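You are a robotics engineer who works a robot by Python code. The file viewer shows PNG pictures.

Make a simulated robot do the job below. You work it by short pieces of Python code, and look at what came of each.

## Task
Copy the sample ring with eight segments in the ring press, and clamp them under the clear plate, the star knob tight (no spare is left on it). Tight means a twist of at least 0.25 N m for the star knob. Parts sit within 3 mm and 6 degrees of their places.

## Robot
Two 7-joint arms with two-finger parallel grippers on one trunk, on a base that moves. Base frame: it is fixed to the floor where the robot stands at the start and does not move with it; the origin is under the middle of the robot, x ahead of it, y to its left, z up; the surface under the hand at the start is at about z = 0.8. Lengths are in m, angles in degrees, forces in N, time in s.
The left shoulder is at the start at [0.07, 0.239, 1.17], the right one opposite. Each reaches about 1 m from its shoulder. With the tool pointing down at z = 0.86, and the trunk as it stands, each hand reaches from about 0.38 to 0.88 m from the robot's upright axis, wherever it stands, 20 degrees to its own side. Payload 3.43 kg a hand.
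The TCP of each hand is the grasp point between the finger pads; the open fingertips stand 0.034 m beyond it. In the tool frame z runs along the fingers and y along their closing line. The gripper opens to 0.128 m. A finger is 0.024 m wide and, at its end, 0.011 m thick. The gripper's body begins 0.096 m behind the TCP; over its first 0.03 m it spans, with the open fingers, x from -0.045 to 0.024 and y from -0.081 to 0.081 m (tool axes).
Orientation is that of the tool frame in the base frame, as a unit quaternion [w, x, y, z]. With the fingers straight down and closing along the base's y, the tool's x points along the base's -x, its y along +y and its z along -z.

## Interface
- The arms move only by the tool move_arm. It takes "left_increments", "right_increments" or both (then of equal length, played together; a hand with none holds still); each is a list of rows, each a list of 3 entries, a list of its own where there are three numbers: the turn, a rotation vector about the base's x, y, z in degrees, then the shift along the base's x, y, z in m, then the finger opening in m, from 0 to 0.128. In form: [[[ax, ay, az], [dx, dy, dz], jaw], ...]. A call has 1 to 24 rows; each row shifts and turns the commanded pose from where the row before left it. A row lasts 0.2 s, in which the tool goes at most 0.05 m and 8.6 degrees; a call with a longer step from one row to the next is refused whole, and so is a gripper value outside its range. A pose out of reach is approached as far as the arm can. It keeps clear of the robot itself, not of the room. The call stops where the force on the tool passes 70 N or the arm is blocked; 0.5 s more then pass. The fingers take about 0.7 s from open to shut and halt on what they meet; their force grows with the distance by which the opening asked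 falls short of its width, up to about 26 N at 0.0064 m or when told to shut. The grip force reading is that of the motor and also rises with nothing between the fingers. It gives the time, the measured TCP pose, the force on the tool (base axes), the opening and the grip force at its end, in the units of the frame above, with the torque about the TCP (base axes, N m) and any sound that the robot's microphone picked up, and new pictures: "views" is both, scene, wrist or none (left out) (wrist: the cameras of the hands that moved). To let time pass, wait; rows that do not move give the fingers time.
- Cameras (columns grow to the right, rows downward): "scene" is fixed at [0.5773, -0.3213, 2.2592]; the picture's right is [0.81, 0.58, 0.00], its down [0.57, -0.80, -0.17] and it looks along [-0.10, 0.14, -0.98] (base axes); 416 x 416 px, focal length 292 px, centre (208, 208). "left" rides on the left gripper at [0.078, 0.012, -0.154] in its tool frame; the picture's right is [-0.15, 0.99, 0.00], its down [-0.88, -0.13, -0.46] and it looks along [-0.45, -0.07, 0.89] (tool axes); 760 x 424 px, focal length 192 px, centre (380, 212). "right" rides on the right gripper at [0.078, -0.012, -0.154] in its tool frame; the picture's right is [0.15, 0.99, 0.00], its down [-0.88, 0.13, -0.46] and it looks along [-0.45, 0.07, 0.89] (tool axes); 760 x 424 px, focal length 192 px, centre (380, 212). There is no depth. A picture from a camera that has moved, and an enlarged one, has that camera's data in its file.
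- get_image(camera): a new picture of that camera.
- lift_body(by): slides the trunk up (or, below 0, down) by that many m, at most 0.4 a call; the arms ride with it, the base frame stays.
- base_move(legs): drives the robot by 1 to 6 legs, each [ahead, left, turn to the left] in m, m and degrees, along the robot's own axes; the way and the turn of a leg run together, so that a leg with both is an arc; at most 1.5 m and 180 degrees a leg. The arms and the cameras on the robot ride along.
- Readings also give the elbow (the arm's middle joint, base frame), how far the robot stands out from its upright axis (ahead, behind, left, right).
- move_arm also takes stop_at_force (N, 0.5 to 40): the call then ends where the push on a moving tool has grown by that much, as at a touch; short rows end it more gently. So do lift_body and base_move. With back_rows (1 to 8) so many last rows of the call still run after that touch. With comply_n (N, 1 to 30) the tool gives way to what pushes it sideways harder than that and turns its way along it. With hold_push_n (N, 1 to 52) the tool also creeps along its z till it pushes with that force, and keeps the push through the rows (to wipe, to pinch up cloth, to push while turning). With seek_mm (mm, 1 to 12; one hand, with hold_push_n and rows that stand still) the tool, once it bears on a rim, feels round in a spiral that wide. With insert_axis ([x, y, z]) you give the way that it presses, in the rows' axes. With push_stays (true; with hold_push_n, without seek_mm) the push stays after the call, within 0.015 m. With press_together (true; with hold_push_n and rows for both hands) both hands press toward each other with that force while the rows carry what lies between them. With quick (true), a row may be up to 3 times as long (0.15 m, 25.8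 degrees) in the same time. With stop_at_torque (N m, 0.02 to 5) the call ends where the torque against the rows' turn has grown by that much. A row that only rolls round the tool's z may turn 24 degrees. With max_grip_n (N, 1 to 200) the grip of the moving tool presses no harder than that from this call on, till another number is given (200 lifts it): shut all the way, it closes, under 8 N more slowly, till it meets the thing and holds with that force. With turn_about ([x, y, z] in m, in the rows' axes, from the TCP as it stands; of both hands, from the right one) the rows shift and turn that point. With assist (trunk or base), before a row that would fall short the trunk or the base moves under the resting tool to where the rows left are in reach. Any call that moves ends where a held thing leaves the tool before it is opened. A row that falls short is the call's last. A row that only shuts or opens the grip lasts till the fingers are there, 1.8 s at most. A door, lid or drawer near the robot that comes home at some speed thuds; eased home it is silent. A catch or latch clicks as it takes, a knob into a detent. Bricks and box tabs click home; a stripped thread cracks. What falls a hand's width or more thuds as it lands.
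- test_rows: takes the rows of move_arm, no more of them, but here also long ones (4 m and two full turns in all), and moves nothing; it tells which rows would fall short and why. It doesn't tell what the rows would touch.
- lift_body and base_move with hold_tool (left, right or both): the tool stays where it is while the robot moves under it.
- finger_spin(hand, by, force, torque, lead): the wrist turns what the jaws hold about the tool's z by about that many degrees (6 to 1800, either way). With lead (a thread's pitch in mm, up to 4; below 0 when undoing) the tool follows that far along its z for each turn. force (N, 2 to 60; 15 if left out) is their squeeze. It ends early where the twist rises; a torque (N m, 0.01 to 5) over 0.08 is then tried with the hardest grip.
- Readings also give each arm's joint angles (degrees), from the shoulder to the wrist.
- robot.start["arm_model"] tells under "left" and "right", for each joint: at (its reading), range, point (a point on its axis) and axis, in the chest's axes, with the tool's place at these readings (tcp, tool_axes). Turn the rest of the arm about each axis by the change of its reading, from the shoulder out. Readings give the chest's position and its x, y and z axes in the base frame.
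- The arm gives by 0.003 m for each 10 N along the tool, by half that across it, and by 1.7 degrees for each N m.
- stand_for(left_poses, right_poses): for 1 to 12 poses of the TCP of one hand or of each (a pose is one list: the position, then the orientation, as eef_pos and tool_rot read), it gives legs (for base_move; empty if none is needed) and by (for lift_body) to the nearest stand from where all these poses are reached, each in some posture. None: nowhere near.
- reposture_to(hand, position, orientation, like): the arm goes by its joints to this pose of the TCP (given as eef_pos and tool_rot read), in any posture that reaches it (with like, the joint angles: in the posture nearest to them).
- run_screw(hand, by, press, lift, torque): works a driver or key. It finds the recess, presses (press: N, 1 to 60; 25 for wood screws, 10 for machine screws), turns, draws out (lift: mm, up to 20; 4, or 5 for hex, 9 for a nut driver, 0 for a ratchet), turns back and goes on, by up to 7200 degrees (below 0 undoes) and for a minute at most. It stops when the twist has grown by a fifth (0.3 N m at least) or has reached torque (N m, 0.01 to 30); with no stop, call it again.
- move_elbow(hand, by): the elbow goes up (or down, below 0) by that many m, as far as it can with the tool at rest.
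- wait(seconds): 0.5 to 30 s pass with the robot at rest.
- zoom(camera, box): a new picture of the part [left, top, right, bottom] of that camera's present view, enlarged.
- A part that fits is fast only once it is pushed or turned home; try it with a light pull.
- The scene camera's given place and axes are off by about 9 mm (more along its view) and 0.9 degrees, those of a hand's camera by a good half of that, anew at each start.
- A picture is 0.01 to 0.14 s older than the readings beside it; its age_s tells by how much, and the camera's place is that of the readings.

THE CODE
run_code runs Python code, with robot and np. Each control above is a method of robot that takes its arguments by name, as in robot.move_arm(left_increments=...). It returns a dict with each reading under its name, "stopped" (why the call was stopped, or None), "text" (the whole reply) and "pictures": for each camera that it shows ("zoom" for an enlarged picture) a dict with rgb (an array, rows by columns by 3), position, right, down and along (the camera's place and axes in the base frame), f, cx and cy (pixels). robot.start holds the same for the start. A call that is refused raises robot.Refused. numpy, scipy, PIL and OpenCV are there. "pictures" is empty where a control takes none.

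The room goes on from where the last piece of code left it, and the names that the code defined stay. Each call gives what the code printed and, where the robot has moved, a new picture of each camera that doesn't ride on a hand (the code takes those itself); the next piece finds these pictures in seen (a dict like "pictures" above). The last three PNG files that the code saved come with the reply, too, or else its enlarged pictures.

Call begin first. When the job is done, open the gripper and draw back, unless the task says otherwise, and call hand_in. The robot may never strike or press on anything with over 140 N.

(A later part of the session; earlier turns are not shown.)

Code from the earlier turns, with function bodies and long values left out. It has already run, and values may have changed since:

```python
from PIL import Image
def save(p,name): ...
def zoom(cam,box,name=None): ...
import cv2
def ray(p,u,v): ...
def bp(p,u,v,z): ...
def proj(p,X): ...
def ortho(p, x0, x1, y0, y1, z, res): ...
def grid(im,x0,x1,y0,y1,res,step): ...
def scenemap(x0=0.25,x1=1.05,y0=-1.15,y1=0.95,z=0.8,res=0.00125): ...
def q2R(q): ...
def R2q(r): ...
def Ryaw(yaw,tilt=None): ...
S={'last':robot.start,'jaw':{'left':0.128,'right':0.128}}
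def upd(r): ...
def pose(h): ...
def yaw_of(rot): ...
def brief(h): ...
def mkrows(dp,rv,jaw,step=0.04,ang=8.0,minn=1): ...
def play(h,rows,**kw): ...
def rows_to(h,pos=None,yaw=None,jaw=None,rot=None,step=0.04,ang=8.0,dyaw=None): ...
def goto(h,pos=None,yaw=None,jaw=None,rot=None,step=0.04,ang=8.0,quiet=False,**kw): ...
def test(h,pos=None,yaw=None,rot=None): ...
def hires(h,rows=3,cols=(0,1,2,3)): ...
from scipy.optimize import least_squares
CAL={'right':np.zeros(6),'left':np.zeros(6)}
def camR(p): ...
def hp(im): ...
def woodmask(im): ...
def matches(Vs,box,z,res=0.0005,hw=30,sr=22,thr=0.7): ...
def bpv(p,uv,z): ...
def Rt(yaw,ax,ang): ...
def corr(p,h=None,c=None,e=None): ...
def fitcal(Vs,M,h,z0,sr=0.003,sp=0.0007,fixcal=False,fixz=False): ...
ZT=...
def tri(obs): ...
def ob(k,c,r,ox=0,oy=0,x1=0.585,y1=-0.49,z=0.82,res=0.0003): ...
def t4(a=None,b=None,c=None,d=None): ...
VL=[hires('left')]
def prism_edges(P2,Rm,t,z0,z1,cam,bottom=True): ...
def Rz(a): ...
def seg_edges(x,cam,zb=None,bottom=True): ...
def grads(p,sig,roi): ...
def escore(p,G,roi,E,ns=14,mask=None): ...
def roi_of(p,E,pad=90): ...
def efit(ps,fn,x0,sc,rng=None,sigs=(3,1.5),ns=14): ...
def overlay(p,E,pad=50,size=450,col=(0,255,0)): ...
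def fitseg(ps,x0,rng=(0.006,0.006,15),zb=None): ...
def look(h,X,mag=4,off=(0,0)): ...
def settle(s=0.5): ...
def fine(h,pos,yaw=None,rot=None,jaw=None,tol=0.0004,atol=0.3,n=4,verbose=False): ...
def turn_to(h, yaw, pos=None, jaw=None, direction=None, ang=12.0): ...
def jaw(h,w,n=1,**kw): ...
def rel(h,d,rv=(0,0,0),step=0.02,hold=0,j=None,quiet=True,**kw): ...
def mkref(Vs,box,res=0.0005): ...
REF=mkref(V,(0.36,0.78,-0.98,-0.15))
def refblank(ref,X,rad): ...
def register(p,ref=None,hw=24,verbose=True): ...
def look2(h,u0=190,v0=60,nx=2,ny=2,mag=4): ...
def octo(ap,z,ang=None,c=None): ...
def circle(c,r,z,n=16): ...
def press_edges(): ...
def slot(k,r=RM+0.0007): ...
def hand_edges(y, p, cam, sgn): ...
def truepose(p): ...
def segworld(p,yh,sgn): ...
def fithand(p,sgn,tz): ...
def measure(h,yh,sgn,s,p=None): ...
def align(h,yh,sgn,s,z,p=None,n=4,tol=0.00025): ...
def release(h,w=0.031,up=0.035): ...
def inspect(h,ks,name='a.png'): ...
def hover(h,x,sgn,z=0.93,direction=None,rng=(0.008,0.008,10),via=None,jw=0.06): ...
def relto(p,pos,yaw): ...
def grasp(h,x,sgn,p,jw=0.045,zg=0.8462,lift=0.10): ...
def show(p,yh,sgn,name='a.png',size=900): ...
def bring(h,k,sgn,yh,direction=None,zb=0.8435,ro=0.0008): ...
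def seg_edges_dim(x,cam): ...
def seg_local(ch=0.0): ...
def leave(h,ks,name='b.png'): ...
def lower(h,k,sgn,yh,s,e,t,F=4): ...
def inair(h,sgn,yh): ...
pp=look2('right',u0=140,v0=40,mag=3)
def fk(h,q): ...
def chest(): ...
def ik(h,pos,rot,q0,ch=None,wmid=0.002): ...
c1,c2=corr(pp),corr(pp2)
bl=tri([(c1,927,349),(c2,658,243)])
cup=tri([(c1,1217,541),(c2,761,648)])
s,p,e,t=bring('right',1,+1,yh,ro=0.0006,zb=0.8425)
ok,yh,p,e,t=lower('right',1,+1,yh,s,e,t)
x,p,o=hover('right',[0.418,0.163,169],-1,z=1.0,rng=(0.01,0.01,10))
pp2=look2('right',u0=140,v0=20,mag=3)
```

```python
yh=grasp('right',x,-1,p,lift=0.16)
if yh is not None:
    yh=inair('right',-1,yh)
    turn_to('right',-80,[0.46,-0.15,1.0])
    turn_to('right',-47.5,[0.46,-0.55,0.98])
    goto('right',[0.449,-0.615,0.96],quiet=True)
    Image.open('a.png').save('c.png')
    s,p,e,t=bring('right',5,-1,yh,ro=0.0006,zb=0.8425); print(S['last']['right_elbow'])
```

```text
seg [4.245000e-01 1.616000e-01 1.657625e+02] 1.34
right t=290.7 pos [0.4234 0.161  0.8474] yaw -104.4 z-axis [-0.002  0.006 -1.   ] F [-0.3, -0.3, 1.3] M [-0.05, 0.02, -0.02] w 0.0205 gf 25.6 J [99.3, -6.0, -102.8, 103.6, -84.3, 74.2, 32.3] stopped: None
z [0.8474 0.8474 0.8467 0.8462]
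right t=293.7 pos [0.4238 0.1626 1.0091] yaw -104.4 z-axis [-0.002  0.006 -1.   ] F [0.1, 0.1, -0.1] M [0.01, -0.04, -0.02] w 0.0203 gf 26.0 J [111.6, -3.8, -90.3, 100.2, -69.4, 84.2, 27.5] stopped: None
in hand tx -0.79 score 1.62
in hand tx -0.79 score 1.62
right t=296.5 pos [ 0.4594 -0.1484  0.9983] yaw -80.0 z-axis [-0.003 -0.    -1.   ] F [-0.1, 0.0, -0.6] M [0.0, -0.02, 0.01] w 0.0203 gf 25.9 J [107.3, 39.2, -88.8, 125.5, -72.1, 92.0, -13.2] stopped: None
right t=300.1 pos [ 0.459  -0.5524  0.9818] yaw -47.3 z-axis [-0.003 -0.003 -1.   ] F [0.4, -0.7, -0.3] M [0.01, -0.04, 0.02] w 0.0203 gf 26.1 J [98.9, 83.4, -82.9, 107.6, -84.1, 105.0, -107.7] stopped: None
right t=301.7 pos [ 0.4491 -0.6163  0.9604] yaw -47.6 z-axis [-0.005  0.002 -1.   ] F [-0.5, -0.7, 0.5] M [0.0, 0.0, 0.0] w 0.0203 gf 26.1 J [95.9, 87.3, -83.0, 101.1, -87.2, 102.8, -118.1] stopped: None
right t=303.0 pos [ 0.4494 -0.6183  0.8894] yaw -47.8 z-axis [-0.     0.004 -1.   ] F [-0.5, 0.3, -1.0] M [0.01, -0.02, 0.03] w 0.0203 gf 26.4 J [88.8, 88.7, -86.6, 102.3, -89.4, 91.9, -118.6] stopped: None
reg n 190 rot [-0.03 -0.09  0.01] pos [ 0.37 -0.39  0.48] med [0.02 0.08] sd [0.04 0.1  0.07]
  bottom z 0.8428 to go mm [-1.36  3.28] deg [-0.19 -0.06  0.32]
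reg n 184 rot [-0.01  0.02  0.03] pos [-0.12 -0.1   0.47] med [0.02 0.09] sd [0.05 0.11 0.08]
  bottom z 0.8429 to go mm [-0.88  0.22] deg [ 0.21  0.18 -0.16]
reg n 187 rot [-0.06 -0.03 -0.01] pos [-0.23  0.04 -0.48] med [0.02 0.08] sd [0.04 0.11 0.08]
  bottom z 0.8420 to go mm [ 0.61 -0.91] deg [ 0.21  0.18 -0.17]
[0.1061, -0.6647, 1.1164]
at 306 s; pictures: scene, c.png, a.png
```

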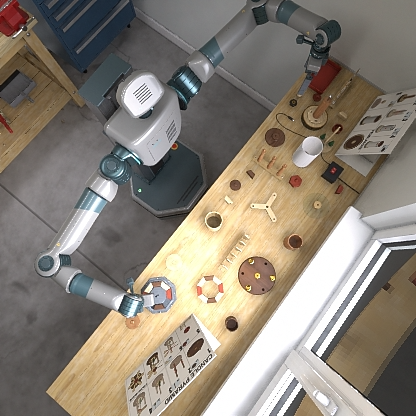

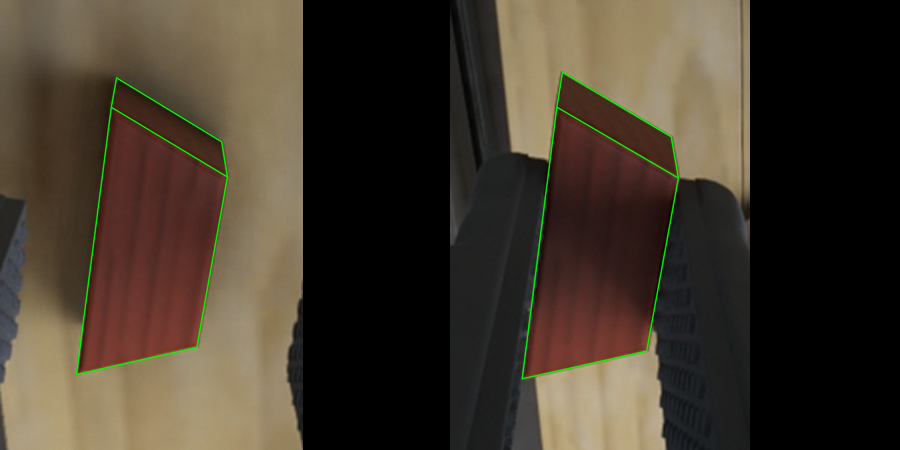

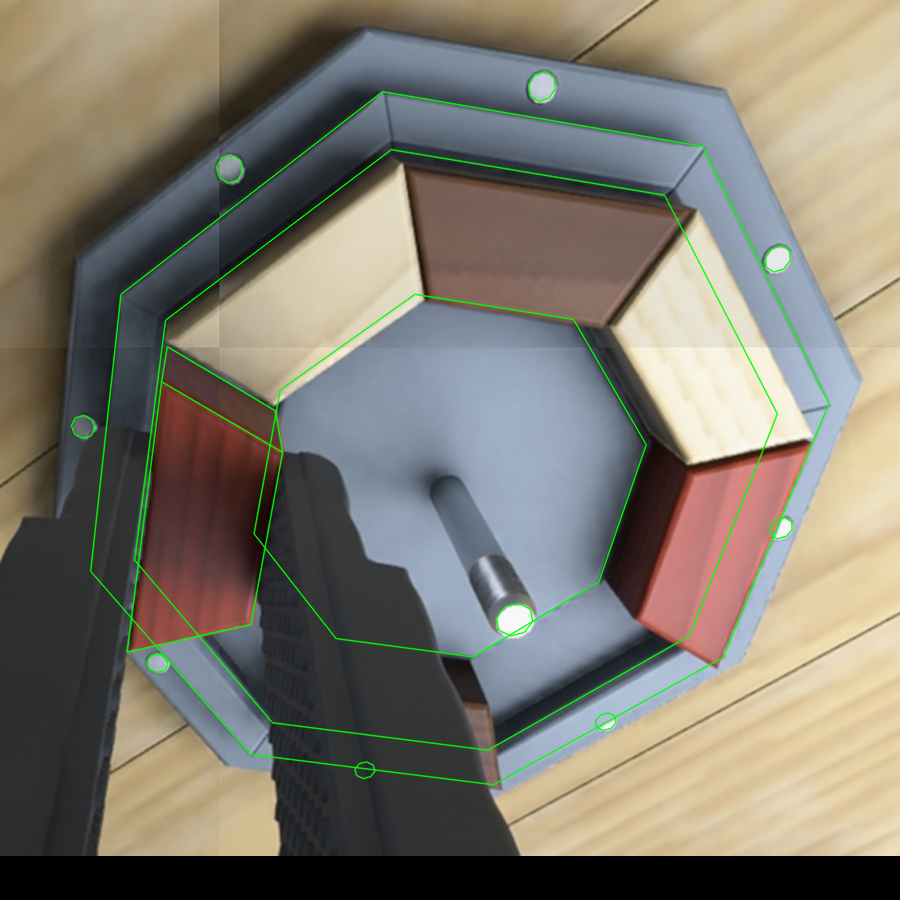

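```python
def recenter(h,yh,sgn,s,e,t,n=4,tol=0.0004):
    p=None
    for i in range(n):
        if np.linalg.norm(e)<tol: break
        rel(h,[e[0]*0.7,e[1]*0.7,0]); p,e,rv,t=measure(h,yh,sgn,s)
    return e,t
e,t=recenter('right',yh,-1,s,e,t)
ok,yh,p,e,t=lower('right',5,-1,yh,s,e,t)
if ok: p,out=leave('right',[1,2,3,4,5,7])
```

```text
reg n 182 rot [-0.06  0.09 -0.08] pos [-0.32  0.66  1.32] med [0.02 0.09] sd [0.05 0.11 0.08]
  bottom z 0.8422 to go mm [-0.17 -0.01] deg [ 0.2   0.19 -0.16]
right t=309.3 pos [ 0.4477 -0.614   0.8728] yaw -47.3 z-axis [ 0.003 -0.003 -1.   ] F [-0.2, 0.1, 0.6] M [0.01, 0.01, -0.01] w 0.0203 gf 25.6 J [86.9, 88.9, -87.5, 103.5, -90.5, 89.2, -118.2] stopped: None
reg n 169 rot [ 0.04  0.07 -0.01] pos [ 0.42  0.85 -0.1 ] med [0.02 0.07] sd [0.04 0.1  0.08]
  bottom z 0.8252 to go mm [-0.09 -0.2 ] deg [ 0.2   0.17 -0.17]
STOPPED stopped in row 12 (right hand): the force on the tool changed by as much as was asked; the commanded pose now lies on the row's line, as far along as the tool got
right t=312.7 pos [ 0.4473 -0.6139  0.8604] yaw -47.3 z-axis [ 0.003 -0.003 -1.   ] F [-0.5, -0.7, -0.6] M [-0.02, 0.04, -0.01] w 0.0203 gf 25.7 J [85.7, 89.0, -87.9, 103.4, -90.8, 87.7, -118.3] stopped: stopped in row 12 (right hand): the force on the tool changed by as much as was asked; the commanded pose now lies on the row's line, as far along as the tool got
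reg n 147 rot [-0.02 -0.02  0.02] pos [-0.11 -0.59  0.57] med [0.02 0.08] sd [0.04 0.11 0.08]
  bottom z 0.8150 to go mm [ 0.12 -0.35] deg [ 0.26  0.11 -0.18]
mean F [-0.51, -0.13, 1.26]
in hand tx -1.06 score 1.60
  bottom z 0.8142 to go mm [-0.06 -0.15] deg [ 0.26  0.11 -0.18]
reg n 283 rot [ 0.01  0.04 -0.01] pos [-0.12  0.04  0.03] med [0.02 0.09] sd [0.09 0.11 0.06]
slot 1 radial 1.11 tang 1.27 ang 0.12 score 1.62
slot 2 radial 1.10 tang -0.14 ang 0.14 score 2.18
slot 3 radial -0.84 tang -0.36 ang -0.09 score 1.47
slot 4 radial 0.65 tang -0.52 ang 0.28 score 2.29
slot 5 radial -0.13 tang -1.20 ang 0.46 score 1.49
slot 7 radial 1.63 tang 0.69 ang 0.44 score 1.52
at 319 s; pictures: scene, a.png, b.png
```

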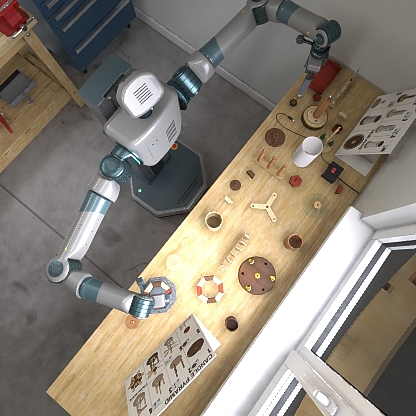

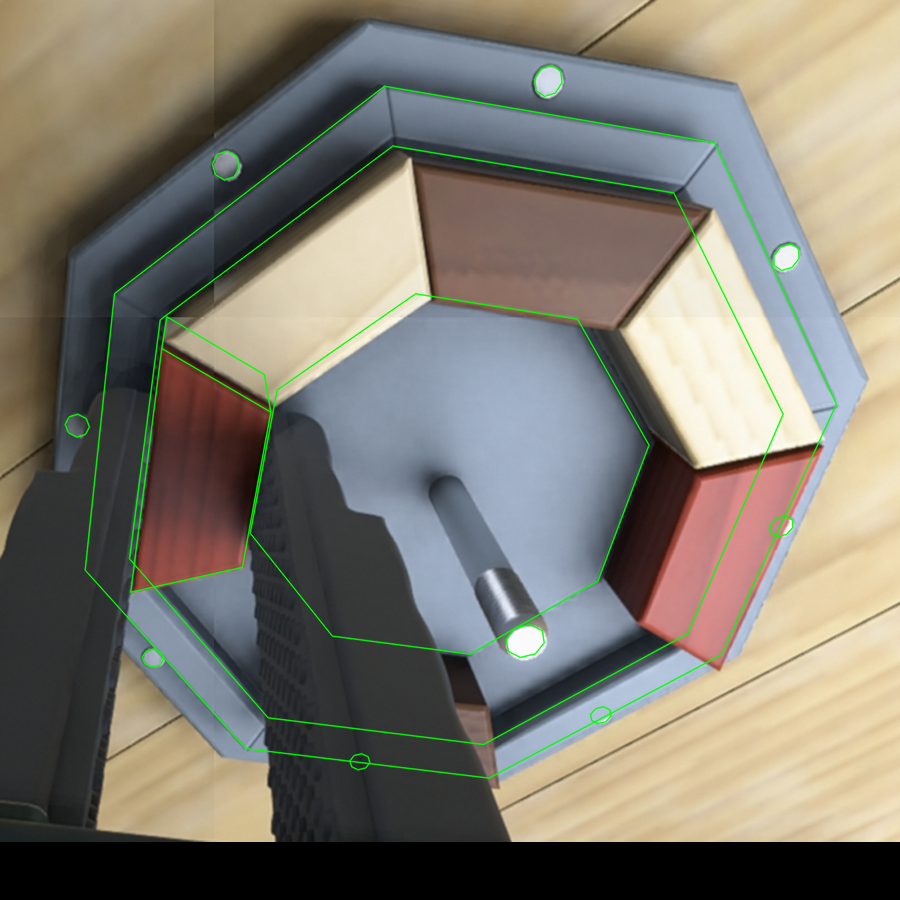

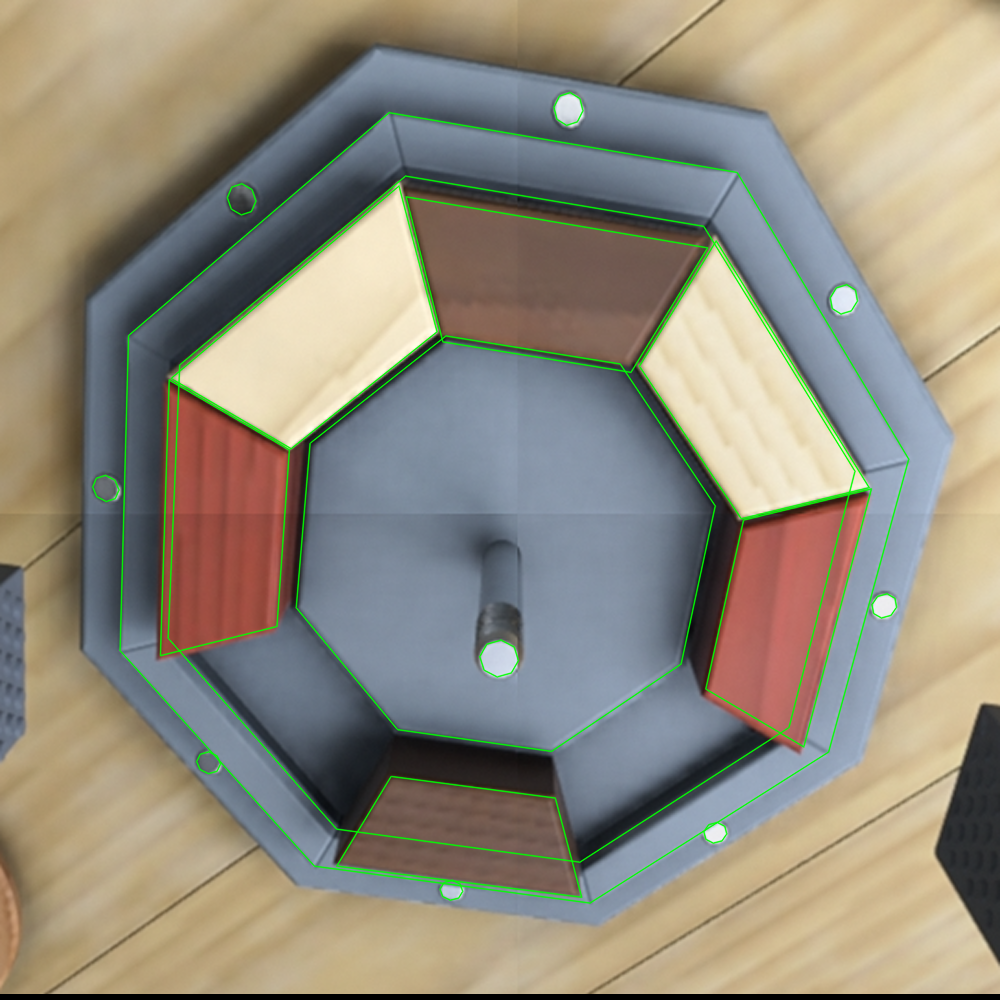

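```python
x0,o=fitseg([VL[0]],[0.49,-0.012,80],(0.012,0.012,15))
goto('right',[0.49,-0.50,1.0],quiet=True,jaw=0.06)
x,p,o=hover('right',x0,+1,z=0.99,rng=(0.01,0.01,10)); Image.fromarray(o).save('c.png')
yh=grasp('right',x,+1,p,lift=0.15,jw=0.042)
if yh is not None: yh=inair('right',+1,yh)
```

```text
seg [ 4.91000e-01 -1.25000e-02  7.58532e+01] score 1.418
right t=324.4 pos [ 0.4915 -0.0119  0.9922] yaw -14.6 z-axis [ 0.001 -0.004 -1.   ] F [-1.1, 1.0, 0.3] M [0.01, 0.0, 0.01] w 0.0595 gf 0.0 J [98.3, 19.1, -80.7, 111.9, -78.5, 98.1, -71.1] stopped: None
seg [ 4.92300e-01 -1.61000e-02  7.56481e+01] score 1.418
seg [ 4.92200e-01 -1.53000e-02  7.52866e+01] 1.19
right t=331.2 pos [ 0.4902 -0.0153  0.8471] yaw -14.6 z-axis [-0.004  0.002 -1.   ] F [-0.3, 0.1, -0.3] M [0.01, 0.01, 0.01] w 0.0208 gf 26.2 J [85.3, 20.3, -89.8, 114.7, -94.7, 90.3, -70.9] stopped: None
z [0.847  0.8471 0.8472 0.8462]
right t=334.2 pos [ 0.4905 -0.0165  0.9964] yaw -14.6 z-axis [-0.004  0.002 -1.   ] F [-0.2, -0.6, -0.1] M [-0.01, -0.02, -0.01] w 0.0208 gf 25.8 J [97.6, 19.6, -79.6, 112.1, -78.4, 99.0, -71.2] stopped: None
in hand tx -0.45 score 1.20
in hand tx -0.45 score 1.20
at 334 s; pictures: scene, c.png, a.png
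```

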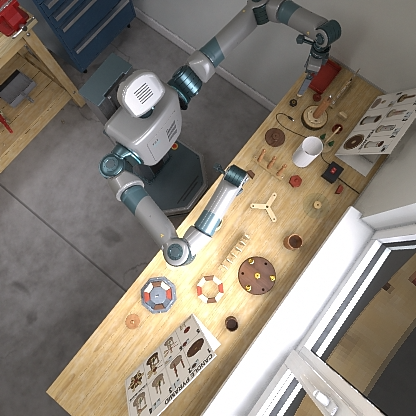

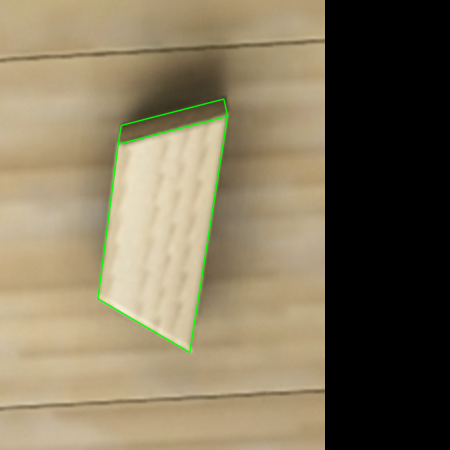

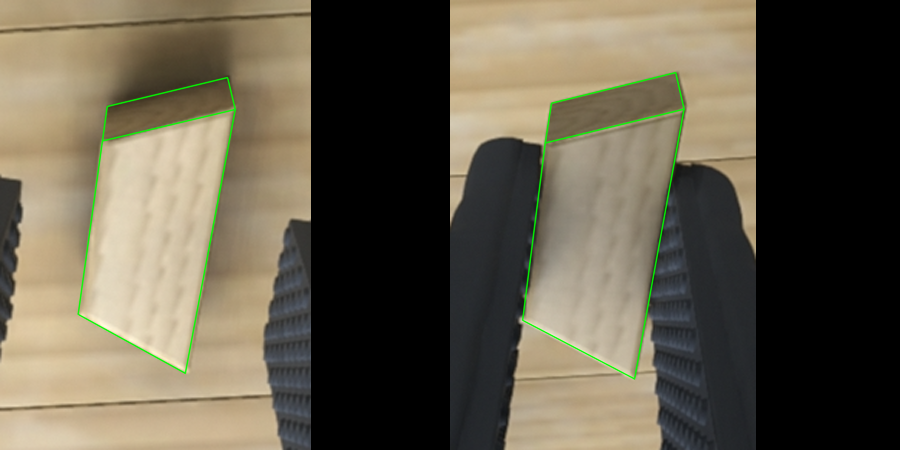

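```python
turn_to('right',-92.5,[0.53,-0.50,0.99])
goto('right',[0.537,-0.583,0.96],quiet=True)
s,p,e,t=bring('right',0,+1,yh,ro=0.0007,zb=0.8415)
e,t=recenter('right',yh,+1,s,e,t)
ok,yh,p,e,t=lower('right',0,+1,yh,s,e,t)
if ok: p,out=leave('right',[0,1,2,3,4,5,7])
```

```text
right t=337.8 pos [ 0.5294 -0.4998  0.9896] yaw -92.6 z-axis [ 0.003  0.003 -1.   ] F [0.0, -0.4, -0.1] M [0.03, -0.02, -0.01] w 0.0208 gf 26.0 J [96.0, 72.3, -79.7, 101.7, -84.9, 104.9, -57.2] stopped: None
right t=339.6 pos [ 0.5404 -0.5826  0.9611] yaw -92.5 z-axis [ 0.003  0.003 -1.   ] F [-0.3, 0.1, 0.2] M [-0.01, 0.04, 0.0] w 0.0208 gf 26.5 J [94.2, 75.0, -82.2, 91.0, -88.6, 101.5, -71.3] stopped: None
right t=340.8 pos [ 0.5372 -0.5824  0.8885] yaw -92.5 z-axis [ 0.001  0.001 -1.   ] F [-0.6, -0.3, 0.0] M [0.0, 0.01, -0.01] w 0.0208 gf 26.0 J [86.9, 76.4, -84.1, 92.8, -90.5, 92.7, -71.1] stopped: None
reg n 152 rot [-0.01  0.07  0.04] pos [-0.2  -0.37  0.38] med [0.02 0.09] sd [0.07 0.09 0.05]
  bottom z 0.8423 to go mm [0.05 0.79] deg [-0.12  0.06  0.07]
reg n 164 rot [-0.04  0.02 -0.  ] pos [ 0.17  0.31 -0.02] med [0.02 0.09] sd [0.06 0.09 0.04]
  bottom z 0.8416 to go mm [ 0.17 -0.2 ] deg [-0.12  0.07  0.05]
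right t=344.6 pos [ 0.5377 -0.5818  0.871 ] yaw -92.6 z-axis [-0.009 -0.003 -1.   ] F [0.1, -0.4, -0.6] M [-0.01, 0.07, 0.01] w 0.0208 gf 25.8 J [85.3, 76.0, -84.6, 92.6, -91.2, 91.2, -70.9] stopped: None
reg n 139 rot [ 0.03  0.04 -0.15] pos [-0.44  0.75  0.65] med [0.01 0.1 ] sd [0.07 0.08 0.05]
  bottom z 0.8254 to go mm [-0.47 -0.15] deg [ 0.17 -0.39  0.04]
STOPPED stopped in row 12 (right hand): the force on the tool changed by as much as was asked; the commanded pose now lies on the row's line, as far along as the tool got
right t=348.3 pos [ 0.5377 -0.5818  0.8618] yaw -92.6 z-axis [-0.007 -0.001 -1.   ] F [1.2, -0.7, 0.5] M [-0.02, -0.02, 0.01] w 0.0208 gf 26.2 J [84.1, 76.0, -84.8, 92.6, -91.5, 89.8, -70.9] stopped: stopped in row 12 (right hand): the force on the tool changed by as much as was asked; the commanded pose now lies on the row's line, as far along as the tool got
reg n 131 rot [-0.05  0.04 -0.02] pos [-0.57 -0.62  0.02] med [0.02 0.07] sd [0.07 0.08 0.05]
  bottom z 0.8150 to go mm [-0.02 -0.53] deg [ 0.21 -0.4   0.05]
mean F [-0.14, -0.13, 0.47]
in hand tx -0.73 score 1.15
  bottom z 0.8142 to go mm [-0.   -0.24] deg [ 0.21 -0.4   0.05]
reg n 277 rot [ 0.02 -0.   -0.05] pos [-0.37  0.27  1.32] med [0.01 0.06] sd [0.07 0.08 0.05]
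slot 0 radial 1.15 tang 0.59 ang 0.36 score 1.82
slot 1 radial 0.95 tang -0.64 ang 0.05 score 1.83
slot 2 radial 1.12 tang 0.04 ang 0.07 score 2.04
slot 3 radial -0.98 tang -0.27 ang 0.02 score 1.46
slot 4 radial 0.89 tang -0.42 ang 0.33 score 1.96
slot 5 radial 0.25 tang -1.31 ang 0.47 score 1.44
slot 7 radial 1.43 tang 0.25 ang 0.18 score 1.59
at 355 s; pictures: scene, a.png, b.png
```

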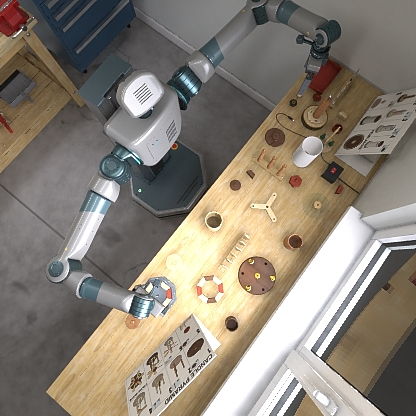

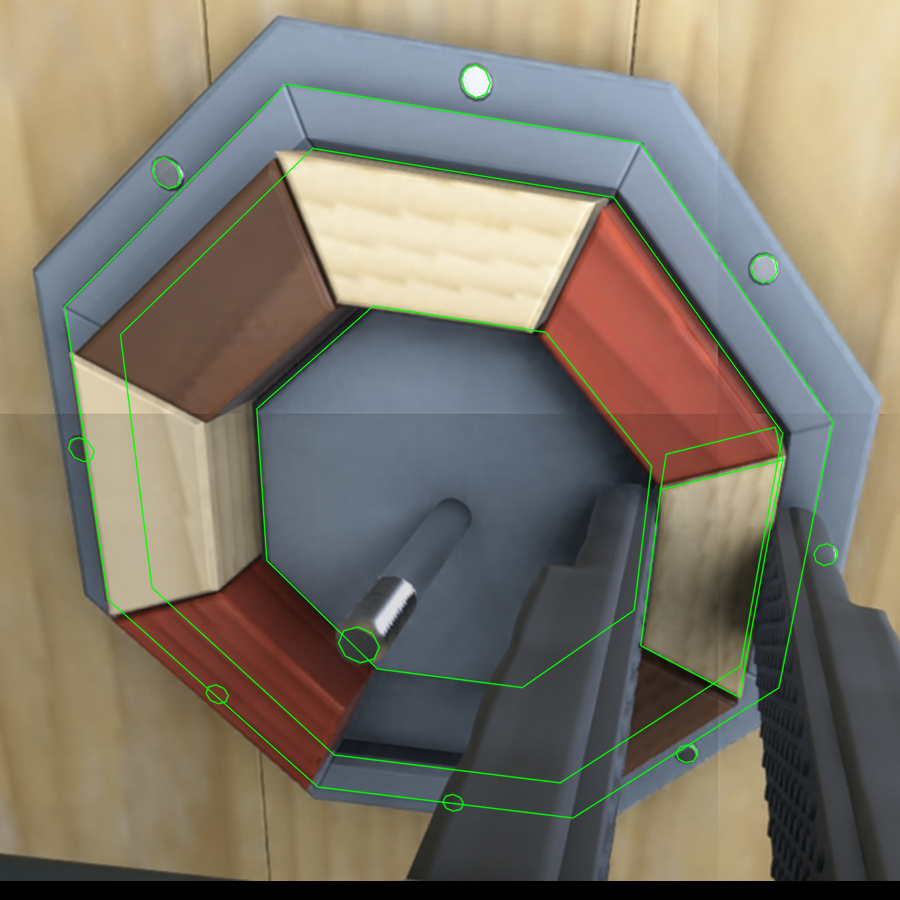

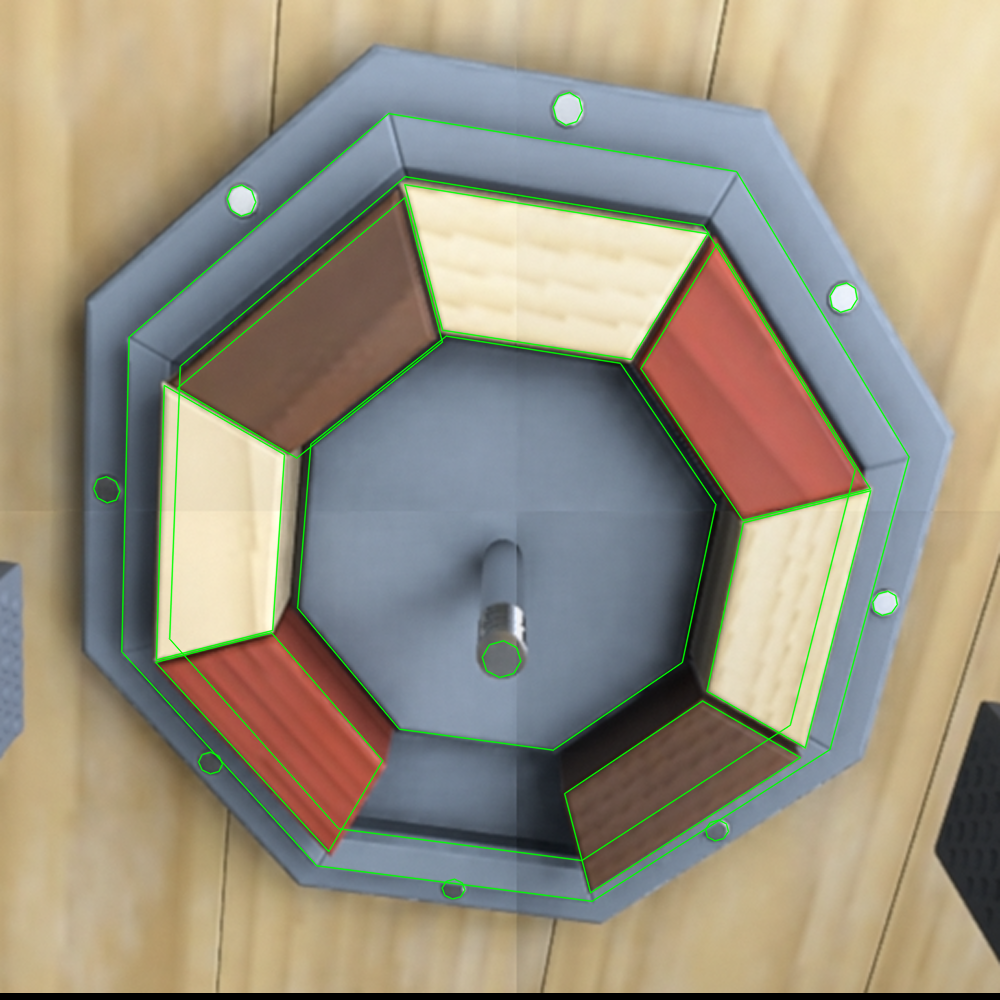

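```python
goto('right',[0.44,-0.76,1.0],-92,jaw=0.06)
test('left',[0.56,-0.24,1.02],0)
goto('left',[0.47,0.15,1.09],20)
goto('left',[0.56,-0.20,1.02],0); settle()
print(S['last']['left_elbow'])
VC=[hires('left',cols=(0,1,2))]
for pos,yaw in [([0.56,-0.26,0.98],30),([0.53,-0.28,0.96],90)]:
    rr=test('left',pos,yaw)
    if 'every row' in rr['text']:
        goto('left',pos,yaw); settle(); VC.append(hires('left'))
save(robot.get_image(camera='left')['pictures']['left'],'a.png')
```

```text
right t=356.5 pos [ 0.4407 -0.7627  1.0006] yaw -91.9 z-axis [ 0.  0. -1.] F [-0.7, -0.1, -0.3] M [0.02, 0.02, -0.02] w 0.0599 gf 0.0 J [92.5, 85.2, -71.6, 73.7, -95.8, 110.0, -100.7] stopped: None
every row is in reach
left t=359.7 pos [0.4705 0.1505 1.085 ] yaw 19.9 z-axis [ 0.002  0.    -1.   ] F [0.3, 0.7, -0.2] M [0.0, -0.02, 0.01] w 0.1277 gf 0.0 J [134.7, 35.2, -112.0, 117.8, -55.7, 80.0, -87.8] stopped: None
left t=362.3 pos [ 0.5592 -0.2002  1.0226] yaw 0.1 z-axis [-0.008  0.004 -1.   ] F [0.5, -1.2, 0.4] M [-0.02, 0.0, 0.02] w 0.1277 gf 0.1 J [117.2, -12.3, -105.8, 68.5, -56.8, 81.5, -105.6] stopped: None
[0.4391, 0.1201, 1.2923]
every row is in reach
left t=364.6 pos [ 0.5601 -0.2589  0.9814] yaw 30.1 z-axis [-0.003  0.005 -1.   ] F [0.0, 0.1, 0.1] M [-0.01, 0.05, -0.02] w 0.1277 gf 0.1 J [115.2, -22.1, -112.1, 57.6, -52.6, 78.4, -78.9] stopped: None
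every row is in reach
left t=367.3 pos [ 0.525  -0.2795  0.9591] yaw 90.0 z-axis [ 0.001  0.007 -1.   ] F [0.1, -0.4, -0.1] M [-0.02, -0.02, 0.0] w 0.1277 gf 0.0 J [111.3, -23.0, -105.6, 61.0, -61.1, 80.0, -11.4] stopped: None
at 368 s; pictures: scene, a.png
```

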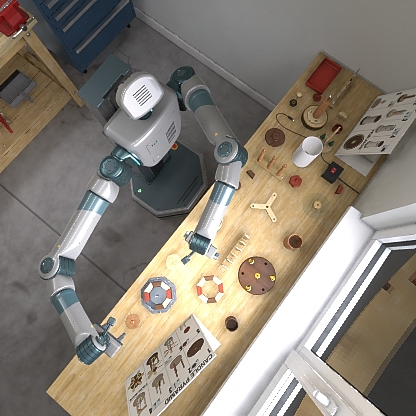

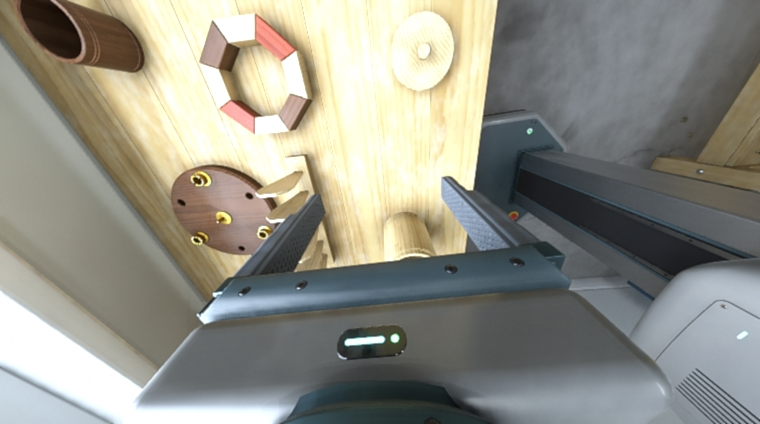

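```python
for pos,yaw in [([0.52,-0.26,0.98],135),([0.50,-0.26,0.99],180)]:
    goto('left',pos,yaw); settle(); VC.append(hires('left'))
def refmatch(p,ref,sr,hw=24):
    x0,x1,y0,y1=ref['box']; res=ref['res']
    okr=cv2.erode(ref['ok'].astype(np.uint8),np.ones((2*hw+1,2*hw+1),np.uint8))>0
    c=corr(p); im,m=ortho(c,x0,x1,y0,y1,ZT,res)
    hsv=cv2.cvtColor(im,cv2.COLOR_RGB2HSV); wm=(hsv[...,0]>15)&(hsv[...,0]<36)&(hsv[...,1]>25)&(hsv[...,2]>90)
    m=m&(cv2.blur(wm.astype(np.float32),(5,5))>0.5)
    ok=(cv2.erode(m.astype(np.uint8),np.ones((2*hw+13,2*hw+13),np.uint8))>0)&okr
    h_=hp(im); H,W=h_.shape; uv=[];XX=[]
    for r in range(hw+sr,H-hw-sr,20):
        for cc in range(hw+sr,W-hw-sr,20):
            if not ok[r,cc]: continue
            s=cv2.matchTemplate(ref['img'][r-hw-sr:r+hw+sr+1,cc-hw-sr:cc+hw+sr+1],h_[r-hw:r+hw+1,cc-hw:cc+hw+1],cv2.TM_CCOEFF_NORMED)
            a,b=np.unravel_index(s.argmax(),s.shape)
            if s[a,b]<0.7 or min(a,b)<1 or max(a,b)>2*sr-1: continue
            g=np.array([s[a+1,b]-s[a-1,b],s[a,b+1]-s[a,b-1]])/2; xy=(s[a+1,b+1]+s[a-1,b-1]-s[a+1,b-1]-s[a-1,b+1])/4
            Hh=-np.array([[s[a-1,b]-2*s[a,b]+s[a+1,b],xy],[xy,s[a,b-1]-2*s[a,b]+s[a,b+1]]])
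            if np.linalg.eigvalsh(Hh)[0]<=1e-4: continue
            d=np.linalg.solve(Hh,g)
            if np.abs(d).max()>1.5: continue
            uv.append(proj(c,[x1-r*res,y1-cc*res,ZT])); XX.append([x1-(r+a+d[0]-sr)*res,y1-(cc+b+d[1]-sr)*res])
    return np.array(uv),np.array(XX)
cs=[]
for v in VC:
    CAL['left']=np.zeros(6)
    for sr in (26,8,4):
        uv,XX=refmatch(v,REF,sr)
        def rs(c):
            d=(bpv(corr(v,c=c),uv,ZT)[:,:2]-XX)*1000; rs.d=d; d=d/np.array([0.15,0.4]); d=np.sign(d)*np.sqrt(np.log1p(d*d))/2
            return np.r_[d.ravel(),c[:3]/0.01,c[3:]/0.005]
        CAL['left']=least_squares(rs,CAL['left'],x_scale=0.001).x
    rs(CAL['left']); cs.append(CAL['left'].copy()); print(len(uv),np.degrees(cs[-1][:3]).round(2),(cs[-1][3:]*1000).round(2),np.median(np.abs(rs.d),0).round(2))
CAL['left']=np.median(cs,0)
v=VC[2]; tp,tr=truepose(v); E=[]
for sy in (-1,1):
    P=[tp+tr.apply([0.012*sx,0.065*sy,0.034]) for sx in (-1,1)]; E.append((P[0],P[1]))
Image.fromarray(overlay(corr(v),E,size=1000)).save('a.png')
```

```text
left t=369.6 pos [ 0.5232 -0.2604  0.9808] yaw 135.1 z-axis [ 0.004  0.    -1.   ] F [0.4, 0.7, 0.3] M [-0.01, 0.02, -0.01] w 0.1277 gf 0.2 J [117.1, -20.3, -109.1, 66.4, -54.6, 76.1, 33.1] stopped: None
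left t=371.9 pos [ 0.4989 -0.2627  0.9884] yaw 179.8 z-axis [ 0.002  0.002 -1.   ] F [0.4, 0.2, 0.1] M [0.0, 0.03, -0.03] w 0.1277 gf 0.1 J [121.8, -21.1, -111.9, 70.1, -48.9, 72.7, 78.5] stopped: None
823 [-0.04  0.01 -0.02] [-1.26  3.77 -6.78] [0.02 0.08]
535 [ 0.03  0.03 -0.1 ] [-2.93  2.67 -6.17] [0.02 0.1 ]
339 [ 0.    0.09 -0.14] [-2.51  1.88 -6.25] [0.02 0.08]
374 [ 0.08  0.19 -0.15] [-0.81  2.08 -6.84] [0.03 0.1 ]
642 [-0.03  0.2  -0.07] [-0.68  1.57 -5.75] [0.03 0.09]
at 372 s; pictures: scene, a.png
```

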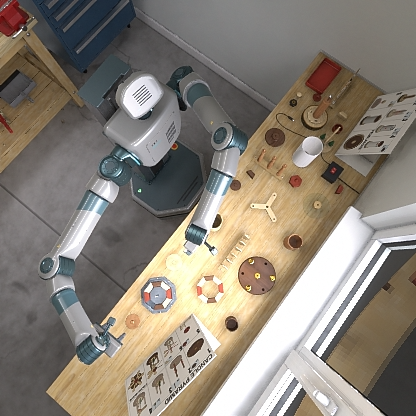

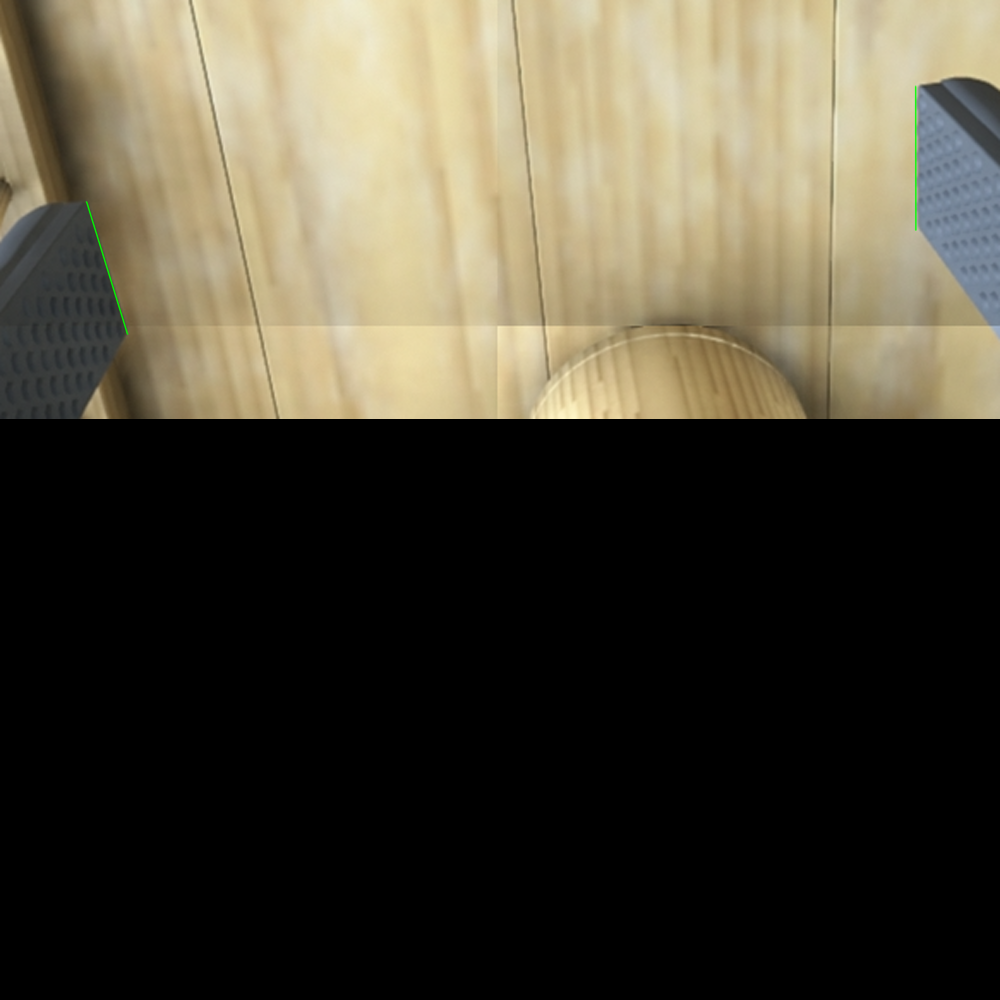

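```python
CAL['left']=np.mean(cs,0)
turn_to('left',90,[0.52,-0.15,1.08],direction=-1)
turn_to('left',20,[0.60,0.20,1.10],direction=-1); settle()
VS=[hires('left')]
for pos,yaw in [([0.66,0.45,1.10],20),([0.66,0.62,1.10],20),([0.66,0.62,1.10],100)]:
    rr=test('left',pos,yaw)
    if 'every row' in rr['text']:
        goto('left',pos,yaw); settle(); VS.append(hires('left')); print(S['last']['left_elbow'],S['last']['stands out'])
Image.fromarray(VS[1]['rgb'][100:1100,800:2400]).save('a.png')
Image.fromarray(VS[2]['rgb'][100:1100,800:2400]).save('b.png')
Image.fromarray(VS[-1]['rgb'][100:1100,800:2400]).save('c.png')
```

```text
left t=375.4 pos [ 0.5194 -0.1491  1.0812] yaw 90.0 z-axis [ 0. -0. -1.] F [0.7, 0.0, 0.5] M [-0.02, 0.01, 0.01] w 0.1277 gf 0.0 J [118.3, -3.0, -94.6, 81.4, -61.3, 88.5, -7.0] stopped: None
left t=377.9 pos [0.6032 0.198  1.1016] yaw 20.1 z-axis [-0.     0.002 -1.   ] F [-0.5, -0.9, -0.4] M [0.02, -0.03, 0.01] w 0.1277 gf 0.1 J [113.3, 35.8, -90.2, 92.9, -70.3, 102.1, -100.6] stopped: None
every row is in reach
left t=380.3 pos [0.659  0.4522 1.1019] yaw 19.8 z-axis [-0.006 -0.003 -1.   ] F [0.1, 0.0, 0.3] M [0.0, -0.01, 0.0] w 0.1277 gf 0.0 J [114.7, 49.4, -96.6, 70.8, -78.5, 106.8, -138.1] stopped: None
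[0.3469, 0.5462, 1.2341] [0.711, 0.299, 0.616, 0.811]
every row is in reach
left t=383.1 pos [0.6604 0.6197 1.0961] yaw 19.7 z-axis [-0.002 -0.002 -1.   ] F [-0.5, -0.8, 0.4] M [-0.01, 0.0, 0.02] w 0.1277 gf 0.2 J [113.9, 50.9, -99.1, 45.2, -86.0, 107.3, -166.5] stopped: None
[0.3425, 0.5518, 1.2297] [0.709, 0.299, 0.698, 0.811]
every row is in reach
left t=386.3 pos [0.6587 0.6198 1.1022] yaw 100.2 z-axis [-0.004  0.001 -1.   ] F [0.5, -0.4, 0.6] M [0.0, 0.0, -0.03] w 0.1277 gf 0.1 J [114.1, 50.4, -98.4, 44.3, -86.9, 108.1, -86.6] stopped: None
[0.34, 0.5471, 1.2315] [0.743, 0.299, 0.666, 0.811]
at 387 s; pictures: scene, a.png, b.png, c.png
```

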